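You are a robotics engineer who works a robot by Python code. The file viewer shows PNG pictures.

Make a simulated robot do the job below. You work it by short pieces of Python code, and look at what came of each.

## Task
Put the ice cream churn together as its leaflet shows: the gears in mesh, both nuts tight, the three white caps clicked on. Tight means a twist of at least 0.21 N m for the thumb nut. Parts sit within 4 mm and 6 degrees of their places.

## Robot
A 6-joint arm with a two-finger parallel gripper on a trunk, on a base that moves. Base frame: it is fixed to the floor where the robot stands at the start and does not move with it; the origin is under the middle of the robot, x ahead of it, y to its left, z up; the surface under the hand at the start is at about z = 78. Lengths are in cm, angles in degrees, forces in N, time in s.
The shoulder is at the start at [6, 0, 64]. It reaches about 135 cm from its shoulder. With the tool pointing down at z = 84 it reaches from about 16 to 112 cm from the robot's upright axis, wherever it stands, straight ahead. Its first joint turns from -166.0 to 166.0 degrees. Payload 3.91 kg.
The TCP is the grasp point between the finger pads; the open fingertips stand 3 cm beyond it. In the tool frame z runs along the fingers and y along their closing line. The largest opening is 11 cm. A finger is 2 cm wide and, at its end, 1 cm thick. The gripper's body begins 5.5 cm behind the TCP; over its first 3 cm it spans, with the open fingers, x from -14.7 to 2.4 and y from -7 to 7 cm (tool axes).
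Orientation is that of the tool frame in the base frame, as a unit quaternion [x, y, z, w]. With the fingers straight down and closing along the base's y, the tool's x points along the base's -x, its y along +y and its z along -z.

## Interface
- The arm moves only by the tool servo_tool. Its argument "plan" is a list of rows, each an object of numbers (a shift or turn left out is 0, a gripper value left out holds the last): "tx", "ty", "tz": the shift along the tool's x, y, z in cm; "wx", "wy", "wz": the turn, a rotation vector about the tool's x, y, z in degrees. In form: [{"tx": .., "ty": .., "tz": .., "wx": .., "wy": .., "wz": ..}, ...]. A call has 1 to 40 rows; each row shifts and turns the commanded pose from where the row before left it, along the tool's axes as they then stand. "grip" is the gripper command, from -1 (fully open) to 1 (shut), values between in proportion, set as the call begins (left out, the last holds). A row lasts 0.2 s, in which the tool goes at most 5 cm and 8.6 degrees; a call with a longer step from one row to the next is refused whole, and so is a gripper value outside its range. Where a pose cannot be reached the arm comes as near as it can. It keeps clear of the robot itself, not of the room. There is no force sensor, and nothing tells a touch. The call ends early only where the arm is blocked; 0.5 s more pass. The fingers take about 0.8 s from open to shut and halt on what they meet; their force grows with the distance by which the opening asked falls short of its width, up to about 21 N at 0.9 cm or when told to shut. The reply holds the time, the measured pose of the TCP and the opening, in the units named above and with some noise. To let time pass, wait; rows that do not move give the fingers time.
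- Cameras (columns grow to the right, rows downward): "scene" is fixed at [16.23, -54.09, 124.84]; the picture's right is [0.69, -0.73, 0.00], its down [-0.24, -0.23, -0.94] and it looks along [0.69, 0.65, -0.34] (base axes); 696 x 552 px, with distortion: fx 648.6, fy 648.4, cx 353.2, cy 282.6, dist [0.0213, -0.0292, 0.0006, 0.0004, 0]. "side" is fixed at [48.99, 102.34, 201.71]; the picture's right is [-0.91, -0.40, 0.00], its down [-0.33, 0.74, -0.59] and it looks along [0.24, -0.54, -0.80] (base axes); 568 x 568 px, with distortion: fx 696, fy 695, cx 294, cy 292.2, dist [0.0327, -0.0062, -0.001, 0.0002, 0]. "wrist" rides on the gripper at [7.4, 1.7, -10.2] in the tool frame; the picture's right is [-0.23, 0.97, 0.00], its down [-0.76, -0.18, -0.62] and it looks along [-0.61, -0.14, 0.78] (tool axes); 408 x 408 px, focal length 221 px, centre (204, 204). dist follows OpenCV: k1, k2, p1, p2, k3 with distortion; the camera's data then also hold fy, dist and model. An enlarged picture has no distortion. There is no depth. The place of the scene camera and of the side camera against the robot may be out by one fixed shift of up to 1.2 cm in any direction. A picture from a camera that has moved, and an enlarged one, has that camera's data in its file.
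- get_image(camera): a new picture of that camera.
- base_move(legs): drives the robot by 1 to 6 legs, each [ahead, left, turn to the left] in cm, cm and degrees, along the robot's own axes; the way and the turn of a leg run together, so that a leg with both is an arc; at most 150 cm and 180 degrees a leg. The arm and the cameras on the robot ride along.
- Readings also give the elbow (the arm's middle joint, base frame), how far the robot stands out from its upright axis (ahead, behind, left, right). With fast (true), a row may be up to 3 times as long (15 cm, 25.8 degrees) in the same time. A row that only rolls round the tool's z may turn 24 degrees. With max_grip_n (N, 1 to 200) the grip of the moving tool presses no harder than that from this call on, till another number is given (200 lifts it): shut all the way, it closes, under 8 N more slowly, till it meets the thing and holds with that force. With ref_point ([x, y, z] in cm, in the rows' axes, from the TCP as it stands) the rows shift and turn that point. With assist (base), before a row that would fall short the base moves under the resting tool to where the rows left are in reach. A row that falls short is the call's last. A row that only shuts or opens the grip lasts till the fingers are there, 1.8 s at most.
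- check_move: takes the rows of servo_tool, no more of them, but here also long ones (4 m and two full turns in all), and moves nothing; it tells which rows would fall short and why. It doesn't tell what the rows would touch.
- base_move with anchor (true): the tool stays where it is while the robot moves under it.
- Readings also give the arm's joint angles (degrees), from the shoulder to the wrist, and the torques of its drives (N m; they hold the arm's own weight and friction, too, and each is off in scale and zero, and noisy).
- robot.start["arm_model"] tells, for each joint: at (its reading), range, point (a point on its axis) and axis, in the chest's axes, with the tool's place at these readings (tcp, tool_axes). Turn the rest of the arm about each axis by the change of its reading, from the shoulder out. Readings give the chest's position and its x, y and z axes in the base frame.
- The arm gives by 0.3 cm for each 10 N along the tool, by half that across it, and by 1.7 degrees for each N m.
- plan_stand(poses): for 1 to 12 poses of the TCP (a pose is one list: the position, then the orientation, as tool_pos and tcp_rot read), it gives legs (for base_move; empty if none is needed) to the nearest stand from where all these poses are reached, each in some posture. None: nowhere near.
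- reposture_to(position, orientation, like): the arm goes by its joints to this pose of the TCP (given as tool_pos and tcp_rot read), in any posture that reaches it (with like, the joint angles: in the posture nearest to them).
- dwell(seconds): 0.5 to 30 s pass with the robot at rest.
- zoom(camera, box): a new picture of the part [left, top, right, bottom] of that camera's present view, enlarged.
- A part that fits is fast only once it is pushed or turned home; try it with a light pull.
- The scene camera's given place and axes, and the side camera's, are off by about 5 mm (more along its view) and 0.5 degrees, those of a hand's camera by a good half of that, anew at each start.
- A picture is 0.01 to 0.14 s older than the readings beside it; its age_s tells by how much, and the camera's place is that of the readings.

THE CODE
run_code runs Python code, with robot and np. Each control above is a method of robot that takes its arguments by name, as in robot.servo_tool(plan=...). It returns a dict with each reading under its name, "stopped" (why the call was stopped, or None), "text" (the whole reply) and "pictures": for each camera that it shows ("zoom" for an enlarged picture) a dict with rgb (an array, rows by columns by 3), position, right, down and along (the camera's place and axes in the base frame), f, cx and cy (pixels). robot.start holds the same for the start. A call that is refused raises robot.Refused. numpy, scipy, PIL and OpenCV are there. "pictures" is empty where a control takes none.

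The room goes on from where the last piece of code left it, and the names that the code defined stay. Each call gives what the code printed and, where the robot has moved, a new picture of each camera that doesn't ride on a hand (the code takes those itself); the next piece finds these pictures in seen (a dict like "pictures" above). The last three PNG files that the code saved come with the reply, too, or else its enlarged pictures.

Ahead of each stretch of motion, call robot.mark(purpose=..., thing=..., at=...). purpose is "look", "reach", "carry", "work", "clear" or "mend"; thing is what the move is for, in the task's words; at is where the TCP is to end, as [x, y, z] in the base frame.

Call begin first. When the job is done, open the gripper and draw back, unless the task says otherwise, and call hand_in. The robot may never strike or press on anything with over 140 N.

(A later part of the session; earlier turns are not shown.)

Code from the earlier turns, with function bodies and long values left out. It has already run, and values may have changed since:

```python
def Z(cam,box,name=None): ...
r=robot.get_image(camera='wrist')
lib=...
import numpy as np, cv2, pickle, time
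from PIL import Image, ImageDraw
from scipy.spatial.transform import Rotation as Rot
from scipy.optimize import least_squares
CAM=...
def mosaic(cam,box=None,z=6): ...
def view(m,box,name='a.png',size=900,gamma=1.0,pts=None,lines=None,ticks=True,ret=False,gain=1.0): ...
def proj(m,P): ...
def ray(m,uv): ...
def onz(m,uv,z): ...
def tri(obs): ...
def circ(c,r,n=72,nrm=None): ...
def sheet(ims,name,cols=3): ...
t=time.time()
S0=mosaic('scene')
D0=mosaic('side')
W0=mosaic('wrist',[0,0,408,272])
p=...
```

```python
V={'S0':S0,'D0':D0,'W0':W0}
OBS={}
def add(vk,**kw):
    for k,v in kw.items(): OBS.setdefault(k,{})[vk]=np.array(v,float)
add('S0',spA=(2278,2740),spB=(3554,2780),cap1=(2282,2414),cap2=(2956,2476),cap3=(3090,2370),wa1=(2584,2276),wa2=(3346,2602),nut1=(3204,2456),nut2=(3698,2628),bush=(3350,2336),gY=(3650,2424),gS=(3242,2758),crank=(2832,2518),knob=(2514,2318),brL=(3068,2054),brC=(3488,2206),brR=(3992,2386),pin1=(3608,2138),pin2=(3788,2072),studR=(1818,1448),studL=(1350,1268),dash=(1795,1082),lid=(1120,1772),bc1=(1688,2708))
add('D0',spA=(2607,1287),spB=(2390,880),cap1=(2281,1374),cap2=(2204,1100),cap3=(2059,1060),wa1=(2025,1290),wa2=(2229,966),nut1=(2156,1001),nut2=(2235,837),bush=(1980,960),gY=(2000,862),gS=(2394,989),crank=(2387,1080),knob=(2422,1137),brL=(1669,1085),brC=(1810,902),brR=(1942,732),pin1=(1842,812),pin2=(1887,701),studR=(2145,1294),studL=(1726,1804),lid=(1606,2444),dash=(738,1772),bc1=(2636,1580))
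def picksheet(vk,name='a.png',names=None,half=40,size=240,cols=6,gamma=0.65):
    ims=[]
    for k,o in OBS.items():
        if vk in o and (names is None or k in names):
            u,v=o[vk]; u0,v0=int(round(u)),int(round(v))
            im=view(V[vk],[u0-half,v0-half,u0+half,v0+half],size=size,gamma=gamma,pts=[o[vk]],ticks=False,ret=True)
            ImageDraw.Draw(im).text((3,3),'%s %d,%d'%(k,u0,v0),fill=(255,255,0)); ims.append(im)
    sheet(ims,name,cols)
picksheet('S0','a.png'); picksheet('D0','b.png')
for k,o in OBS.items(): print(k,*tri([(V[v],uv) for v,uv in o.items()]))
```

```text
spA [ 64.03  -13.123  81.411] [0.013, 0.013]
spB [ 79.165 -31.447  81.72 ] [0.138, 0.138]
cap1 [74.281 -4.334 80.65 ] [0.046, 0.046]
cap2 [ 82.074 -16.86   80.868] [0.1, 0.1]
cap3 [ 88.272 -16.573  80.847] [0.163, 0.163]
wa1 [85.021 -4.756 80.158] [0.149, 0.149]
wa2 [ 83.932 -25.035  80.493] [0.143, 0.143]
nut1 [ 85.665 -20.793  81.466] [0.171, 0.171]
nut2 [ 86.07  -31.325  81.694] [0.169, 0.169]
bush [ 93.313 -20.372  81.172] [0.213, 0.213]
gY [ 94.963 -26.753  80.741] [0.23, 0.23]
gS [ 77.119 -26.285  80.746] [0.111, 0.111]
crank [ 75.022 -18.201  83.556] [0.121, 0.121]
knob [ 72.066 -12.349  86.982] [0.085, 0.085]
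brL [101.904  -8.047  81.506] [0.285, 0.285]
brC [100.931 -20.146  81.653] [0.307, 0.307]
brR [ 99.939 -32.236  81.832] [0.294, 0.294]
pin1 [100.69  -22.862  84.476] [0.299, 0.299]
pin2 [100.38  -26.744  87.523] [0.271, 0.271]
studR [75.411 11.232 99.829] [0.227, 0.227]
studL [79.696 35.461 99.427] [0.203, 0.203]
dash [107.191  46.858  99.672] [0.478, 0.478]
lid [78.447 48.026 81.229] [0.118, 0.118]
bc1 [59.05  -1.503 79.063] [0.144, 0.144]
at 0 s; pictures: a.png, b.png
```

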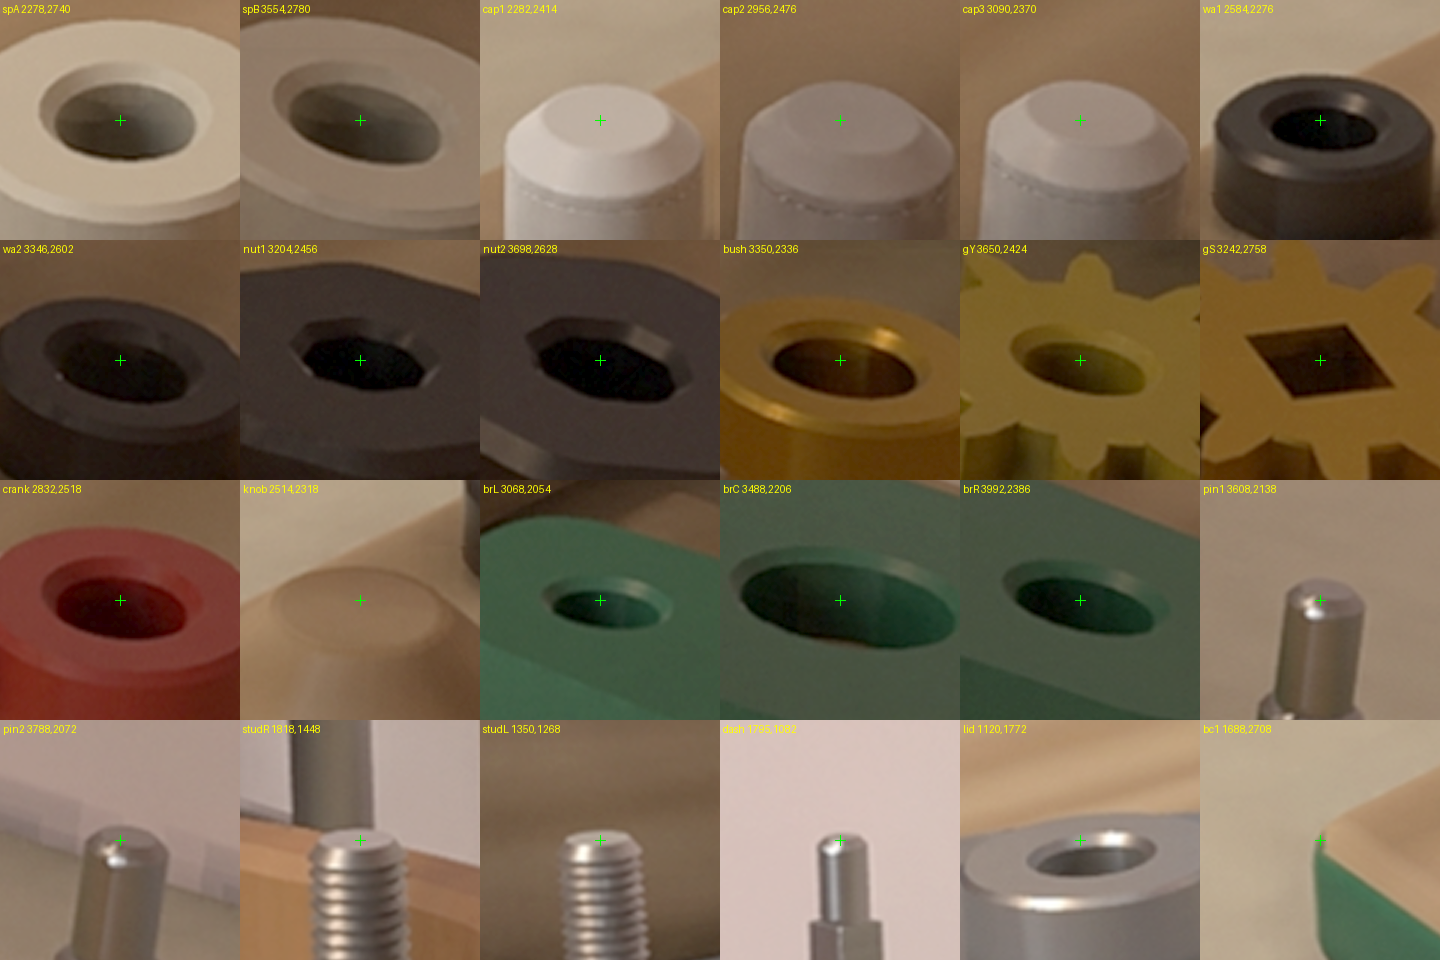

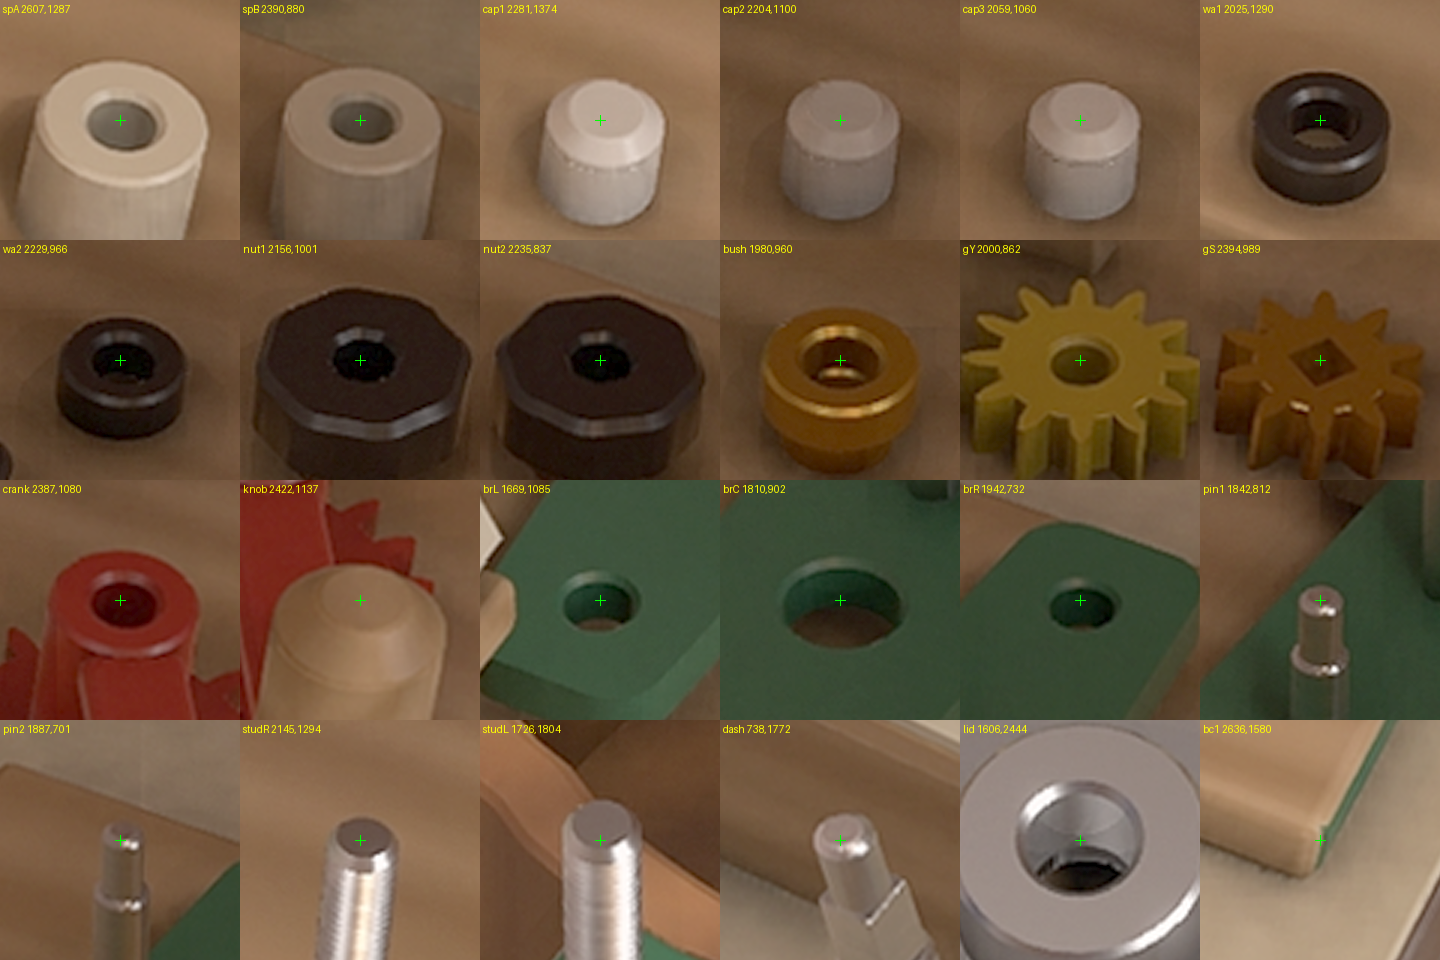

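```python
def adj(vk,**kw):
    for k,v in kw.items(): OBS[k][vk]=np.round(OBS[k][vk])+np.array(v,float)
adj('S0',spA=(2,-3),spB=(1.3,-2.6),cap1=(2,-.7),cap2=(3.7,-1),cap3=(3.7,-1.8),wa1=(1.6,0),wa2=(1.5,.3),nut1=(1.3,-2),nut2=(2.7,0),bush=(2.2,-.2),gY=(1.7,-.7),gS=(.3,.7),crank=(.7,-.7),knob=(-1.3,3.7),brL=(2.5,.7),brC=(2.7,-.8),brR=(2,-1),pin1=(2,-2.7),pin2=(2.3,.3),studR=(-.5,-.2),studL=(0,-.5),dash=(1,-.7),lid=(3.8,4.8))
adj('D0',spA=(.8,.5),spB=(1,-.2),cap1=(2,-5),cap2=(2,-5),cap3=(2,-4.7),wa1=(.5,-1),wa2=(1,-.5),nut1=(1.3,-2),nut2=(.3,-1.3),bush=(.5,-1.3),gY=(.8,-.2),gS=(.7,.5),crank=(1.7,.2),knob=(.7,-2),brL=(.2,.2),brC=(1,1),brR=(.8,1),pin1=(.5,-1),pin2=(1,-2.5),studR=(1.2,-.8),studL=(.7,-5.2),dash=(1,-3.2),lid=(.2,-.8))
del OBS['bc1']
s=1/0.4902
add('W0',spA=(332*s,397*s),spB=(227*s,598*s),cap1=(489*s,486*s),cap3=(418*s,635*s),wa1=(523*s,584*s),bush=(402*s,679*s),gS=(270*s,560*s),gY=(357*s,695*s),studR=(711*s,618*s),lid=(1185*s,400*s))
picksheet('W0','a.png',cols=5)
view(S0,[820,200,1480,980],'b.png',size=1170,gamma=0.6,ticks=2)
view(D0,[2620,720,3020,1260],'c.png',size=1080,gamma=0.6,ticks=2)
```

```text
b.png origin 820 200 scale 1.5000
c.png origin 2620 720 scale 2.0000
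at 0 s; pictures: a.png, b.png, c.png
```

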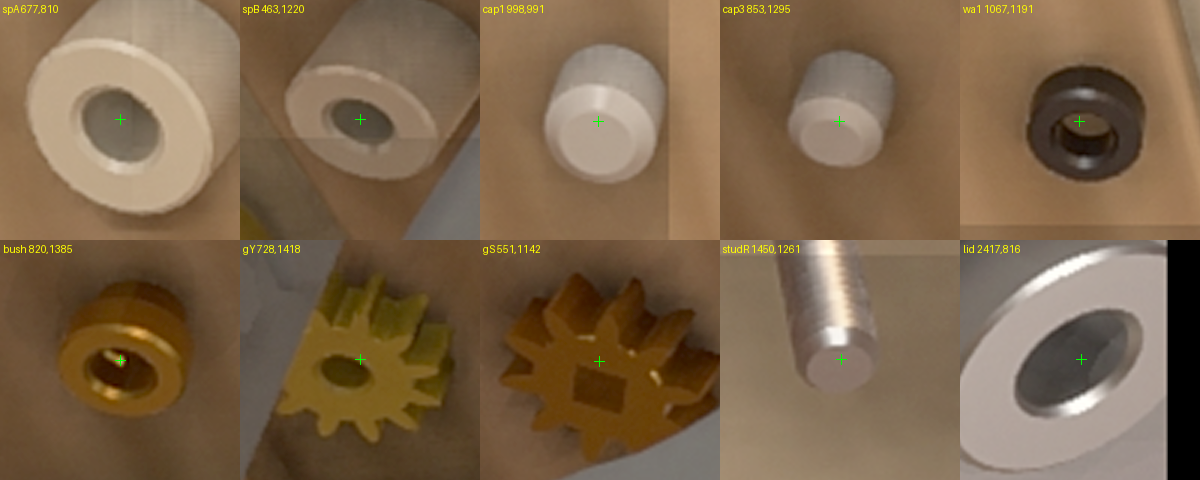

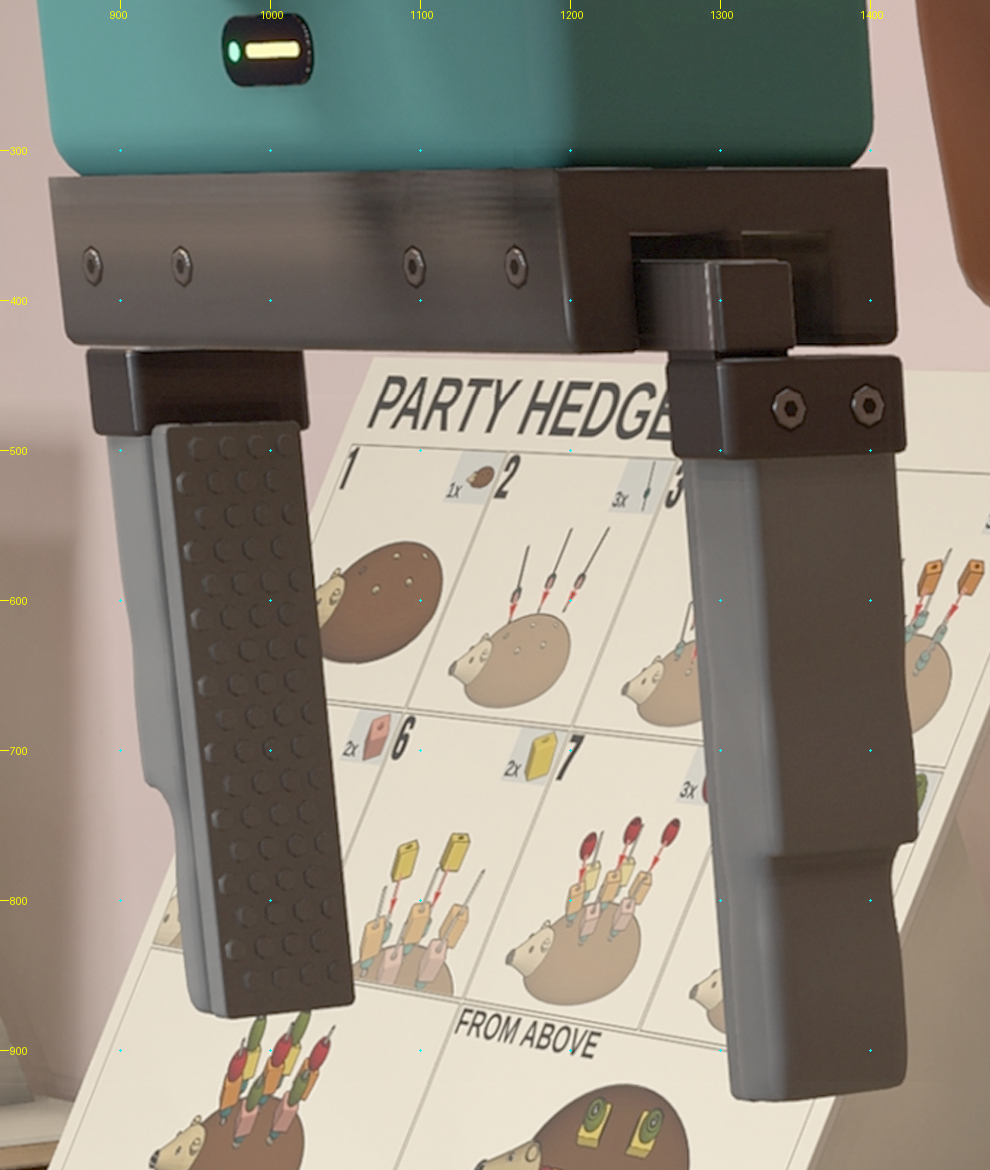

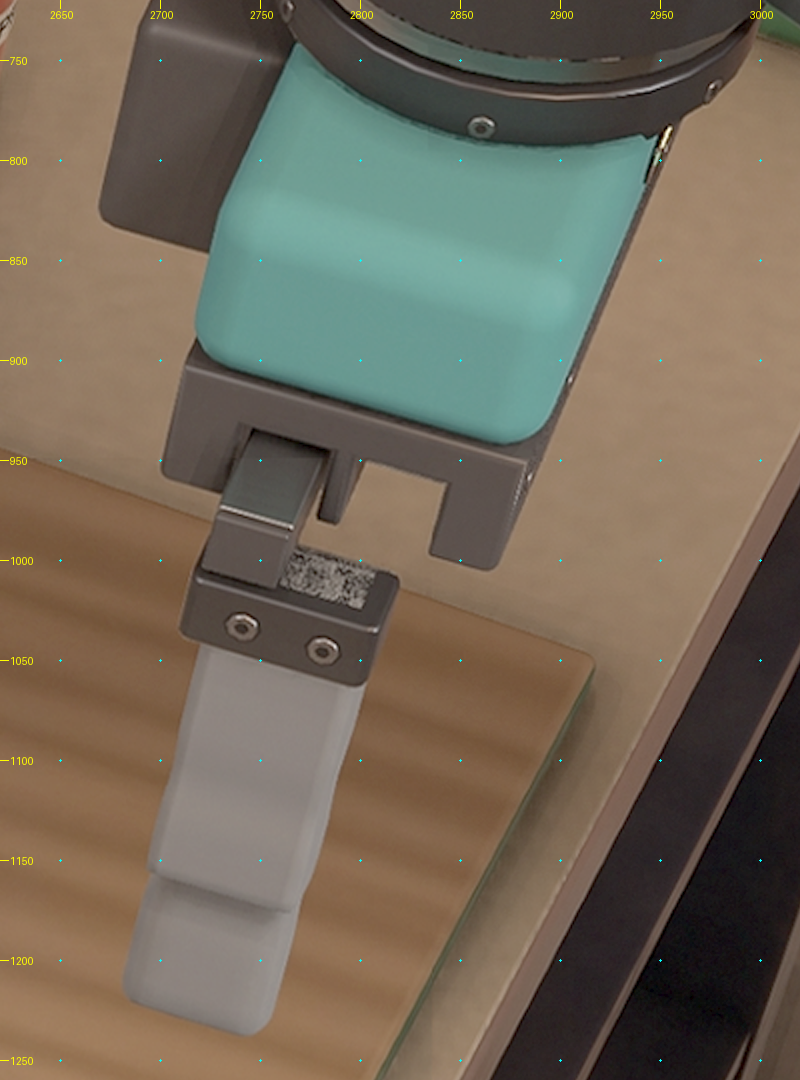

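```python
adj('W0',spA=(0,3),spB=(.5,1),cap1=(-2,7.7),cap3=(-2,7.3),wa1=(1.8,4.2),bush=(1.2,4.6),gY=(-4.8,4.2),gS=(0,9.8),studR=(-.5,3),lid=(-.3,1.2))
W0b=mosaic('wrist',[0,204,408,408]); m=W0['rgb'].sum(2)==0; W0['rgb'][m]=W0b['rgb'][m]
view(W0,[0,1200,2448,2448],'a.png',size=1224,gamma=0.7,ticks=2)
view(W0,[500,950,1000,1450],'b.png',size=1000,gamma=0.7,ticks=2)
view(W0,[1700,720,2200,1220],'c.png',size=1000,gamma=0.7,ticks=2)
```

```text
a.png origin 0 1200 scale 0.5000
b.png origin 500 950 scale 2.0000
c.png origin 1700 720 scale 2.0000
at 0 s; pictures: a.png, b.png, c.png
```

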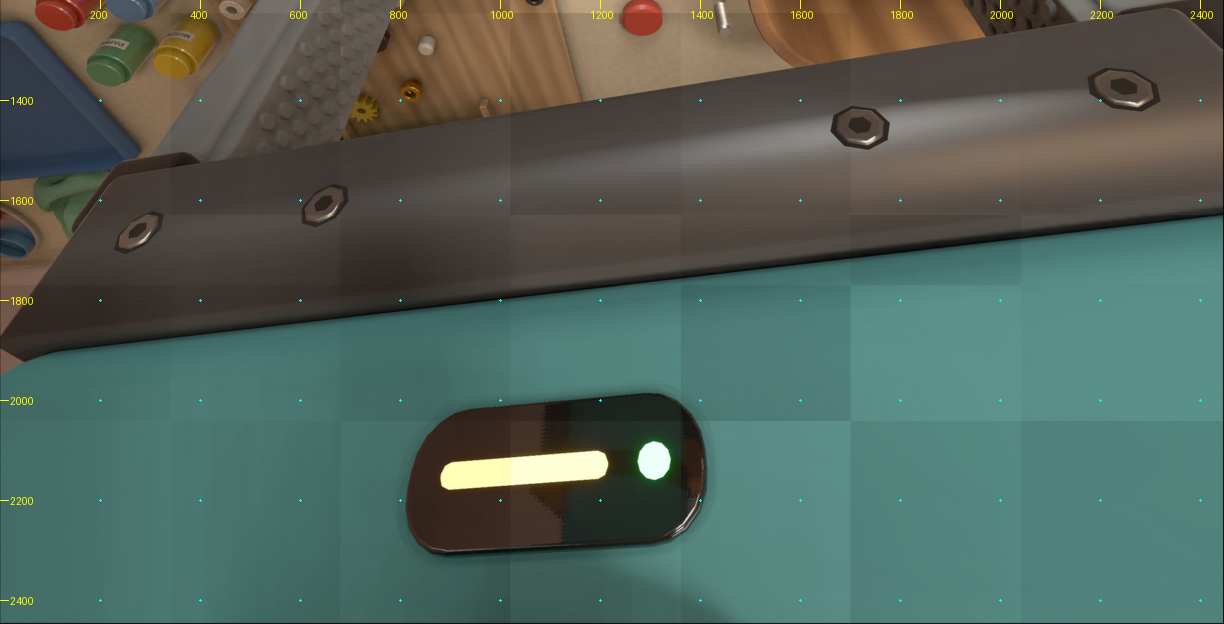

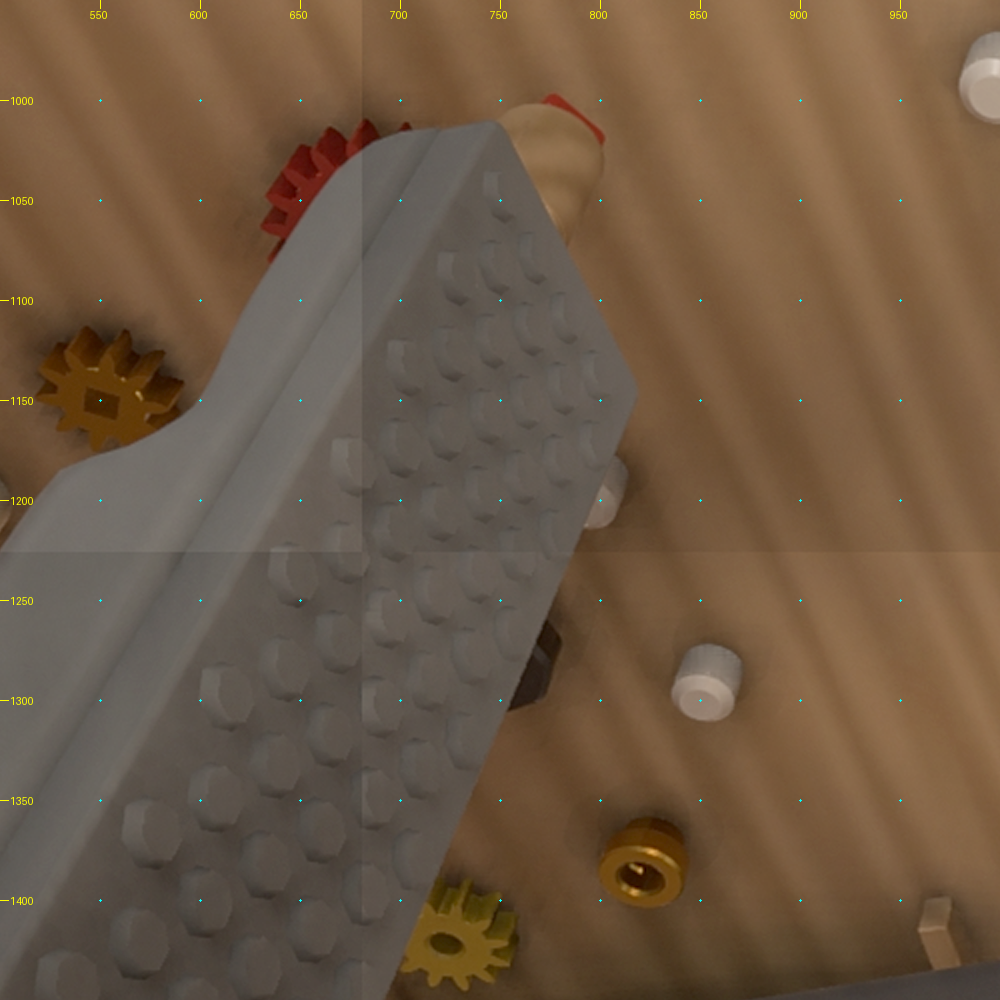

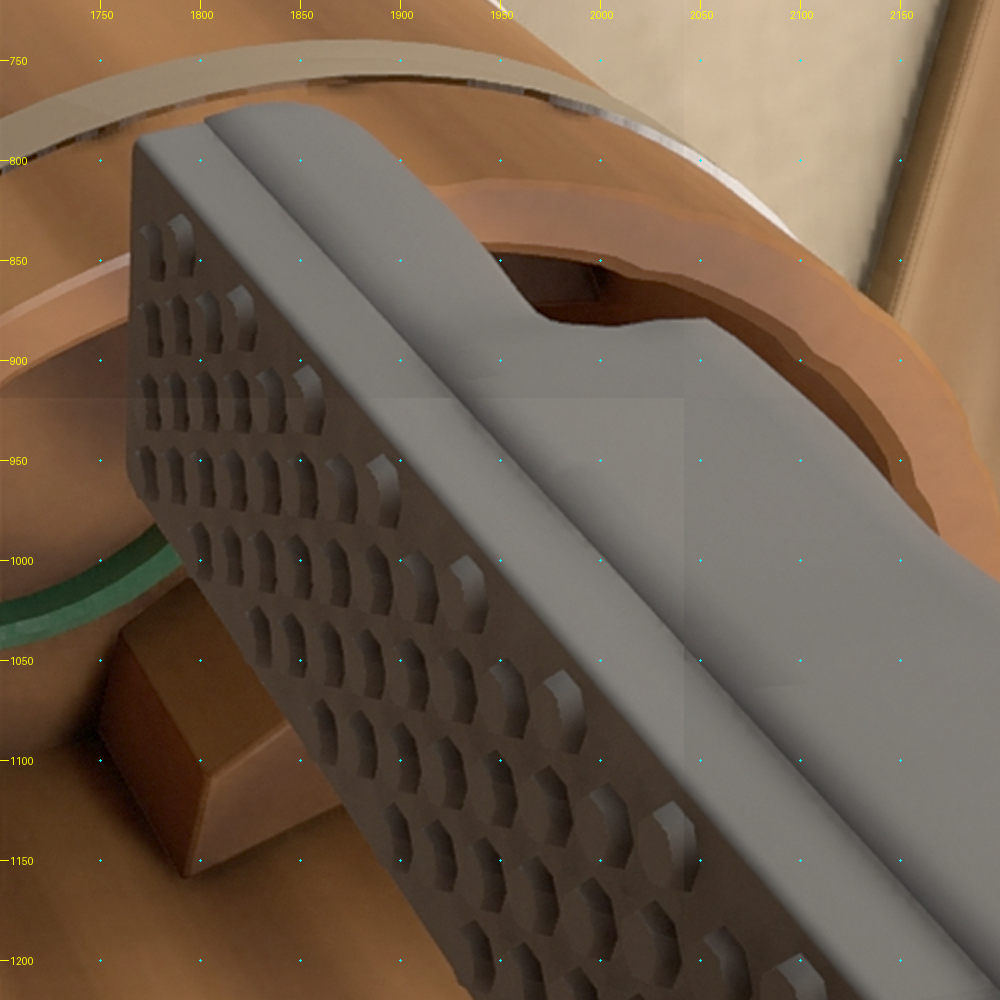

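```python
print(repr(robot.start['tcp_rot']),repr(robot.start['tool_pos']))
ba_src=r'''
# tool-frame marks as functions of shape parameters q and the opening w
def toolpt(k,q,w):
    sx,sy1,sy2,sz,lx,ly,lz,fa,fb,fc,px,pz,py=q
    return {'sA':(sx,sy1,sz),'sB':(sx,sy2,sz),'sC':(sx,-sy2,sz),'sD':(sx,-sy1,sz),'led':(lx,ly,lz),
      'fLp':(fa,w/2+fb,fc),'fLm':(-fa,w/2+fb,fc),'fRp':(fa,-w/2-fb,fc),'fRm':(-fa,-w/2-fb,fc),
      'pLp':(px,w/2+py,pz),'pLm':(-px,w/2+py,pz),'pRp':(px,-w/2-py,pz),'pRm':(-px,-w/2-py,pz)}[k]
TN=['sA','sB','sC','sD','led','fLp','fLm','fRp','fRm','pLp','pLm','pRp','pRm']
Q0=np.array([2.4,4,2.2,-6.3,2.4,.6,-9,.6,1.5,-4.7,1,3,0]); QS=np.array([.5,1,1,1,.5,1,2,.5,.5,1,.05,.02,.04])
def rv(v): return Rot.from_rotvec(np.radians(v)).as_matrix()
def campose(vk,cal,dp):
    m=V[vk]; c=m['cam']
    if c=='wrist':
        p,R=toolpose(m['st'],dp); d=cal['wrist']
        return p+R@(WP+d[:3]), R@WR@rv(d[3:])
    d=cal[c]; return NOM[c][0]+d[:3], NOM[c][1]@rv(d[3:])
def toolpose(st,dp):
    s=ST[st]; d=dp.get(st,np.zeros(6)); return s['p']+d[:3], rv(d[3:])@s['R']
def BA(sp=0.04,sr=0.1,verbose=True,extra=None):
    global CAL,DP,PT,QQ
    names=[k for k,o in OBS.items() if k not in TN and len(o)>=2]
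    sts=sorted({V[v]['st'] for k,o in OBS.items() for v in o if (k in TN or (V[v]['cam']=='wrist' and k in names))})
    x0=[CAL['scene'],CAL['side'],CAL['wrist'],QQ]+[DP.get(s,np.zeros(6)) for s in sts]
    for k in names:
        x0.append(PT[k] if k in PT else tri([(V[v],uv) for v,uv in OBS[k].items()])[0])
    x0=np.concatenate(x0)
    def unpack(x):
        cal=dict(scene=x[:6],side=x[6:12],wrist=x[12:18]); q=x[18:31]; i=31
        dp={s:x[i+6*j:i+6*j+6] for j,s in enumerate(sts)}; i+=6*len(sts)
        return cal,q,dp,{k:x[i+3*j:i+3*j+3] for j,k in enumerate(names)}
    def res(x,lab=None):
        cal,q,dp,pt=unpack(x); cp={v:campose(v,cal,dp) for v in V}; tp={s:toolpose(s,dp) for s in sts}; r=[]
        for k,o in OBS.items():
            for v,uv in o.items():
                m=V[v]; sig=1.0
                if k in TN:
                    p,R=tp[m['st']]; X=p+R@np.array(toolpt(k,q,ST[m['st']]['w']))
                    if m['cam']=='wrist': sig=2.5
                    if k[0]=='p': sig*=1.5
                elif k in pt: X=pt[k]
                else: continue
                c=(X-cp[v][0])@cp[v][1]; e=np.array([m['CX']+m['F']*c[0]/c[2],m['CY']+m['F']*c[1]/c[2]])-uv
                r.append(e/sig)
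                if lab is not None: lab.append((k,v,e))
        for c in ('scene','side'): r+= [cal[c][:3]/0.8,cal[c][3:]/0.5]
        r+=[cal['wrist'][:3]/0.3,cal['wrist'][3:]/0.3,(q-Q0)/QS]
        for s in sts: r+=[dp[s][:3]/sp,dp[s][3:]/sr]
        if extra: r.append(np.array(extra(pt)))
        return np.concatenate(r)
    o=least_squares(res,x0,loss='soft_l1',f_scale=2.0,x_scale='jac')
    CAL,QQ,DP,pt=unpack(o.x); PT.update(pt)
    for v in V: V[v]['pos'],V[v]['R']=campose(v,CAL,DP)
    lab=[];res(o.x,lab)
    if verbose:
        print('cost',round(o.cost,1),'n',len(lab),'rms',np.sqrt(np.mean([e**2 for _,_,e in lab])).round(2))
        for c in CAL: print(c,CAL[c])
        print('q',QQ)
        for s in sts: print('dp',s,DP[s])
        print('large',[(k,v,e.round(1).tolist()) for k,v,e in lab if np.abs(e).max()>2.5])
    return o
'''
open('ba.py','w').write(ba_src); exec(ba_src)
NOM={'scene':(S0['pos'].copy(),S0['R'].copy()),'side':(D0['pos'].copy(),D0['R'].copy())}
R0=Rot.from_quat(robot.start['tcp_rot']).as_matrix(); p0=np.array(robot.start['tool_pos'])
WP=R0.T@(W0['pos']-p0); WR=R0.T@W0['R']; print(WP,'\n',WR.T)
ST={0:dict(p=p0,R=R0,w=11.0)}
for v in V: V[v]['st']=0
add('W0',sD=(276,1661),sC=(648,1607),sB=(1720,1450),sA=(2247,1374),led=(1308,2120),pRp=(749,1009),pRm=(820,1146),pLp=(1766.5,788.5),pLm=(1763,961))
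add('S0',sA=(881.3,377.3),sB=(941,377.3),sC=(1096,378),sD=(1163.3,378),led=(976,233.7),pLp=(972,879.3),pLm=(1057.3,869.3),pRp=(1308,932.7),fRp=(1346.7,472),fRm=(1398.7,470))
add('D0',fLm=(2740.5,1033.5),fLp=(2781.5,1045.5))
CAL=dict(scene=np.zeros(6),side=np.zeros(6),wrist=np.zeros(6)); DP={}; PT={}; QQ=Q0.copy()
def ex(pt):
    g=[['spA','spB'],['cap1','cap2','cap3'],['wa1','wa2'],['nut1','nut2'],['brL','brC','brR'],['studL','studR']]
    return [(pt[a][2]-pt[b][2])/0.02 for gg in g for a,b in zip(gg[:-1],gg[1:])]
BA(extra=ex)
for k in PT: print(k,PT[k])
print(np.linalg.norm(PT['studL']-PT['studR']),np.linalg.norm(PT['brL']-PT['brR']))
```

```text
[0.0, 1.0, 0.0, 0.0] [58.45, 10.54, 117.78]
[  7.41   1.56 -10.24] 
 [[-0.228  0.974 -0.001]
 [-0.76  -0.178 -0.625]
 [-0.608 -0.142  0.781]]
cost 13.2 n 77 rms 0.39
scene [-0.001  0.293 -0.096  0.346 -0.009  0.511]
side [ 0.536 -0.082 -1.12  -0.121 -0.174 -0.105]
wrist [-0.369 -0.093 -0.02  -0.038 -0.348 -0.194]
q [ 2.36   4.598  2.524 -6.414  2.492  0.648 -8.821  0.552  1.618 -4.875  0.977  3.     0.078]
dp 0 [-0.001 -0.001  0.003  0.028  0.008  0.014]
large []
spA [ 64.852 -11.889  81.054]
spB [ 80.074 -30.48   81.058]
cap1 [74.977 -3.247 80.522]
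cap2 [ 82.863 -15.887  80.522]
cap3 [ 89.048 -15.613  80.519]
wa1 [85.74  -3.634 79.909]
wa2 [ 84.786 -24.043  79.909]
nut1 [ 86.476 -19.774  81.018]
nut2 [ 86.994 -30.425  81.017]
bush [ 94.156 -19.391  80.674]
gY [ 95.823 -25.813  80.138]
gS [ 77.987 -25.245  80.107]
crank [ 75.83  -17.089  83.103]
knob [ 72.843 -11.194  86.592]
brL [102.651  -7.037  81.141]
brC [101.734 -19.191  81.138]
brR [100.828 -31.362  81.137]
pin1 [101.528 -21.933  83.991]
pin2 [101.236 -25.913  86.97 ]
studR [76.087 12.479 99.91 ]
studL [80.205 36.545 99.908]
dash [107.476  47.674 100.144]
lid [78.916 49.011 81.699]
24.416009837643564 24.393936645757385
at 0 s; pictures: none, as the robot has not moved
```

```python
view(D0,[1580,1260,2300,2220],'a.png',size=1200,gamma=0.7,ticks=2)
view(S0,[1120,1050,2050,2320],'b.png',size=1270,gamma=0.7,ticks=2)
view(D0,[660,1730,1260,2450],'c.png',size=1080,gamma=0.7,ticks=2)
```

```text
a.png origin 1580 1260 scale 1.2500
b.png origin 1120 1050 scale 1.0000
c.png origin 660 1730 scale 1.5000
at 0 s; pictures: a.png, b.png, c.png
```

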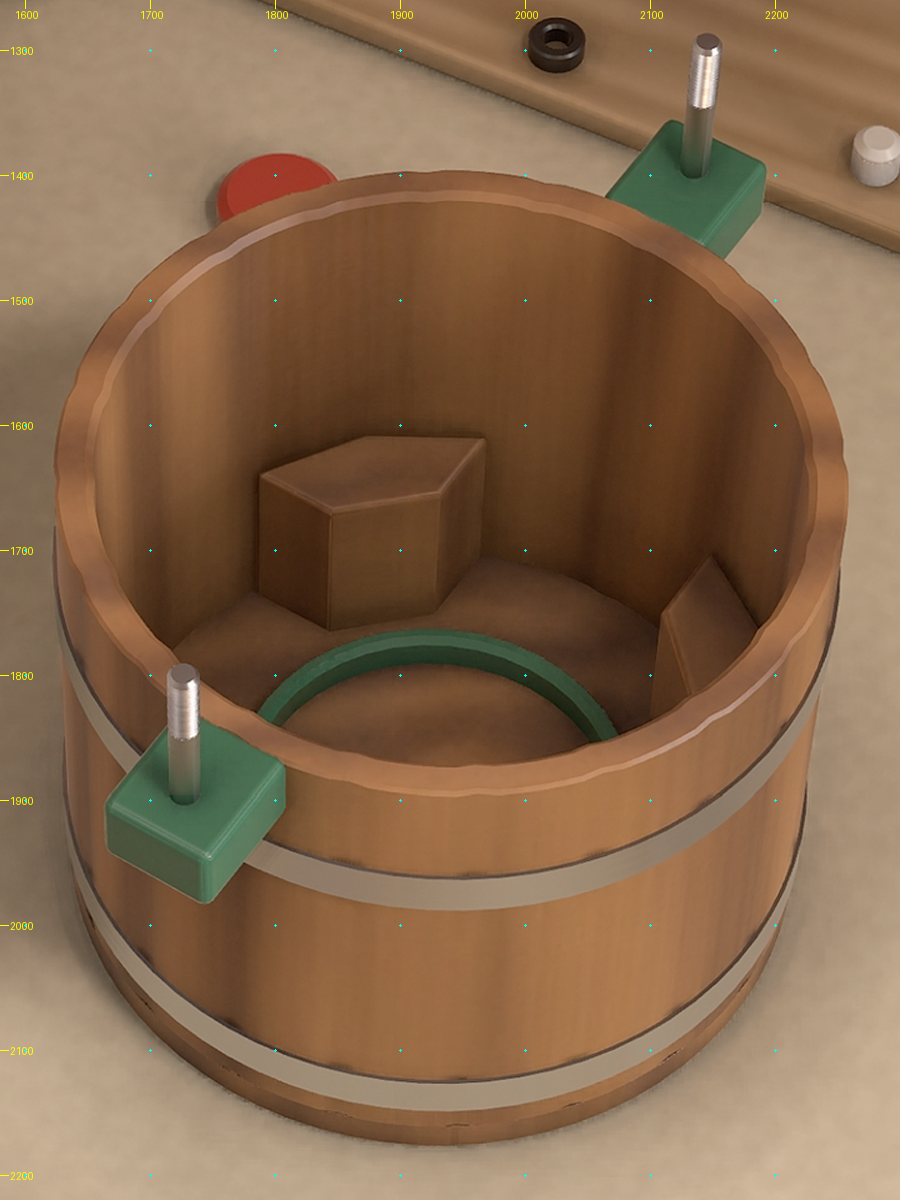

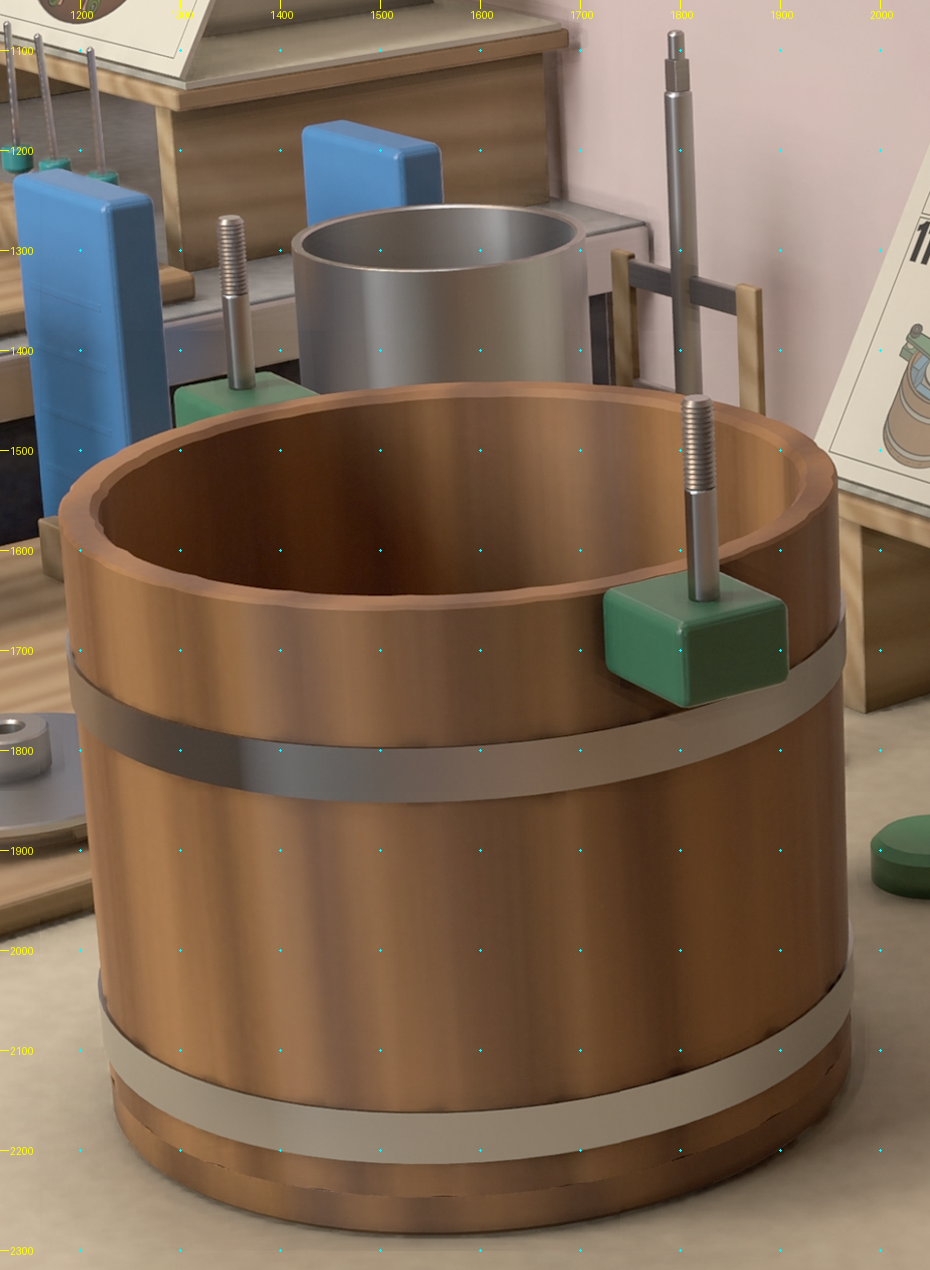

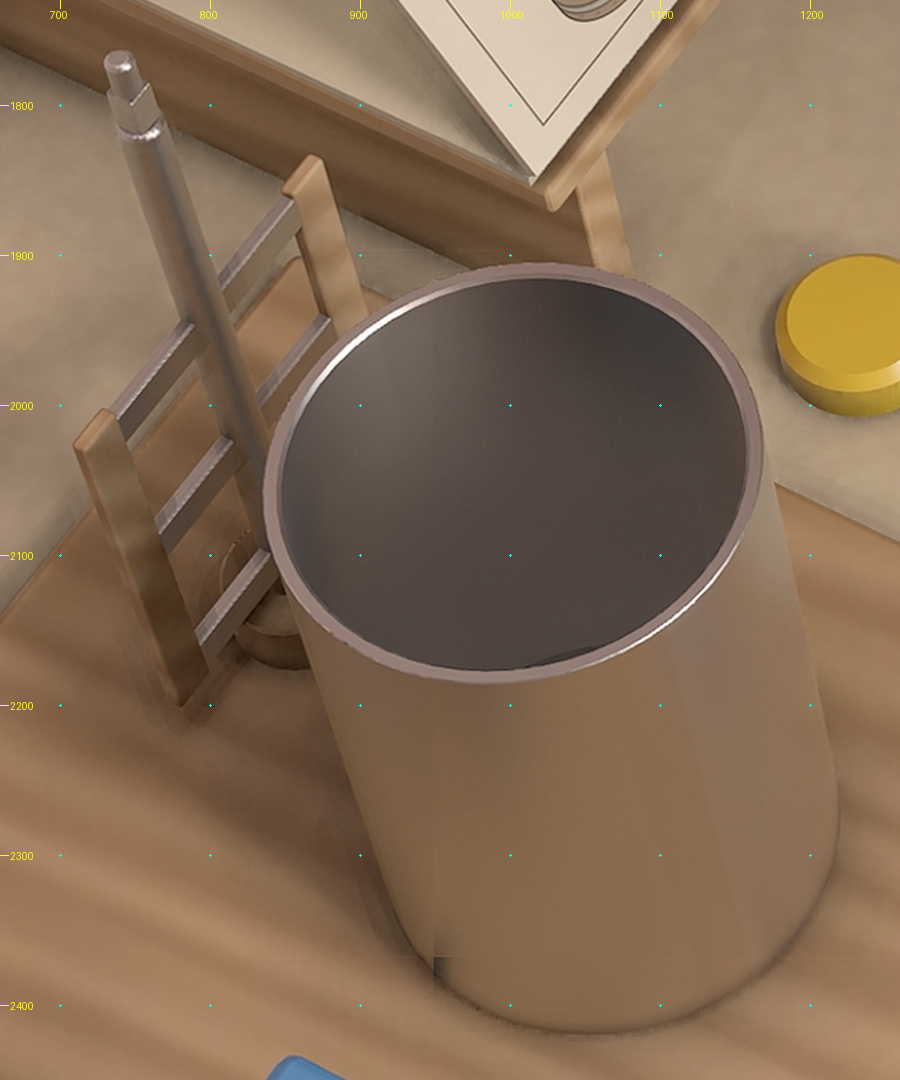

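```python
def fitcirc(obs,x0,fix={}):
    # obs: list of (m, pts); x0=(cx,cy,z,r)
    free=[i for i in range(4) if i not in fix]
    def full(x):
        y=np.array(x0,float); y[free]=x
        for i,v in fix.items(): y[i]=v
        return y
    def res(x):
        y=full(x); r=[]
        for m,pts in obs:
            C=proj(m,circ(y[:3],y[3],720))
            for q in pts:
                d=np.linalg.norm(C-q,axis=1); i=int(np.argmin(d[:-1])); t=C[(i+1)%720]-C[(i-1)%720]; t/=np.linalg.norm(t)
                r.append(t[0]*(q-C[i])[1]-t[1]*(q-C[i])[0])
        return np.array(r)
    o=least_squares(res,np.array(x0,float)[free],diff_step=1e-5)
    return full(o.x),np.abs(o.fun).max().round(2)
def px(o,s,pts): return np.array(o,float)+np.array(pts,float)/s
TC=(PT['studL']+PT['studR'])/2; print('TC',TC, np.degrees(np.arctan2(*(PT['studL']-PT['studR'])[[1,0]])))
A=lambda p:px((1580,1260),1.25,p); B=lambda p:px((1120,1050),1,p); C=lambda p:px((660,1730),1.5,p)
print('tub outer rim',fitcirc([(D0,A([(450,170),(55,470),(848,480),(640,213),(200,250)])),(S0,B([(480,381),(58,520),(837,470),(200,420)]))],(78,24.5,95,10.5)))
print('tub inner rim',fitcirc([(D0,A([(450,201),(95,480),(809,470),(450,765),(680,712)])),(S0,B([(480,396),(103,520),(795,470),(400,595)]))],(78,24.5,95,9.5)))
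print('tub bottom',fitcirc([(D0,A([(450,1145),(200,1068),(700,1055)])),(S0,B([(450,1234),(200,1190),(750,1171)]))],(78,24.5,78,10.5),{0:TC[0],1:TC[1]}))
print('can rim',fitcirc([(D0,C([(535,263),(263,495),(765,450),(495,684),(660,630),(350,325)])),(S0,B([(445,204),(293,245),(587,230),(430,271)]))],(99,48,93,4.8)))
can=fitcirc([(D0,C([(535,263),(263,495),(765,450),(495,684),(660,630),(350,325)])),(S0,B([(445,204),(293,245),(587,230),(430,271)]))],(99,48,93,4.8))[0]
print('can inner',fitcirc([(D0,C([(535,278),(281,495),(746,450),(495,670)]))],(99,48,93,4.5),{2:can[2]}))
print('can bottom',fitcirc([(D0,C([(600,1034),(750,975),(470,997),(838,830)]))],(99,48,79,4.8),{0:can[0],1:can[1]}))
print('ring outer top',fitcirc([(D0,A([(425,629),(258,712),(618,735),(540,660),(320,657)]))],(78,24.5,80,5.4),{0:TC[0],1:TC[1]}))
print('ring inner bot',fitcirc([(D0,A([(425,663),(277,723),(590,742),(540,698)]))],(78,24.5,79,5),{0:TC[0],1:TC[1]}))
print('ring inner top',fitcirc([(D0,A([(425,645),(270,720),(600,738),(540,678)]))],(78,24.5,79,5),{0:TC[0],1:TC[1]}))
for z in (79,79.2,79.4): print(z,[ (onz(D0,q,z)-TC)[:2].round(2) for q in A([(255,592),(329,630),(436,612),(481,556)])])
def zat(m,uv,xy):
    d=ray(m,uv); t=np.dot(np.array(xy)-m['pos'][:2],d[:2])/np.dot(d[:2],d[:2]); X=m['pos']+t*d
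    return X[2],round(float(np.linalg.norm(X[:2]-xy)),3)
print('stud base',zat(S0,B([(704,594)])[0],PT['studR'][:2]),zat(S0,B([(241,385)])[0],PT['studL'][:2]),'thread start',zat(S0,B([(701,484)])[0],PT['studR'][:2]))
print('dasher',[zat(S0,q,PT['dash'][:2]) for q in B([(677,58),(678,91),(684,272)])])
view(D0,[330,2200,1050,2900],'a.png',size=1080,gamma=0.7,ticks=2)
view(D0,[1050,2580,1770,3300],'b.png',size=1080,gamma=0.7,ticks=2)
view(S0,[400,1120,1600,1900],'c.png',size=1200,gamma=0.7,ticks=2)
```

```text
TC [78.146 24.512 99.909] 80.29100742518776
tub outer rim (array([78.096, 24.58 , 94.861, 10.163]), np.float64(7.83))
tub inner rim (array([78.106, 24.577, 94.79 ,  9.16 ]), np.float64(5.71))
tub bottom (array([78.146, 24.512, 78.049, 10.192]), np.float64(3.55))
can rim (array([98.215, 49.84 , 94.086,  5.018]), np.float64(1.4))
can inner (array([98.177, 49.891, 94.086,  4.649]), np.float64(0.14))
can bottom (array([98.215, 49.84 , 79.217,  4.924]), np.float64(1.81))
ring outer top (array([78.146, 24.512, 80.139,  5.598]), np.float64(1.82))
ring inner bot (array([78.146, 24.512, 78.766,  5.364]), np.float64(3.12))
ring inner top (array([78.146, 24.512, 79.901,  5.204]), np.float64(1.81))
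79 [array([ 7.73, -5.11]), array([ 5.22, -4.73]), array([ 2.65, -6.58]), array([ 2.23, -8.99])]
79.2 [array([ 7.67, -4.98]), array([ 5.17, -4.59]), array([ 2.6 , -6.44]), array([ 2.18, -8.85])]
79.4 [array([ 7.61, -4.84]), array([ 5.11, -4.46]), array([ 2.55, -6.3 ]), array([ 2.13, -8.7 ])]
stud base (np.float64(95.01132064254988), 0.015) (np.float64(94.97803940053933), 0.043) thread start (np.float64(97.7805866914218), 0.006)
dasher [(np.float64(99.19271997349468), 0.009), (np.float64(98.02210705019601), 0.016), (np.float64(91.48169730439383), 0.035)]
a.png origin 330 2200 scale 1.5000
b.png origin 1050 2580 scale 1.5000
c.png origin 400 1120 scale 1.0000
at 0 s; pictures: a.png, b.png, c.png
```

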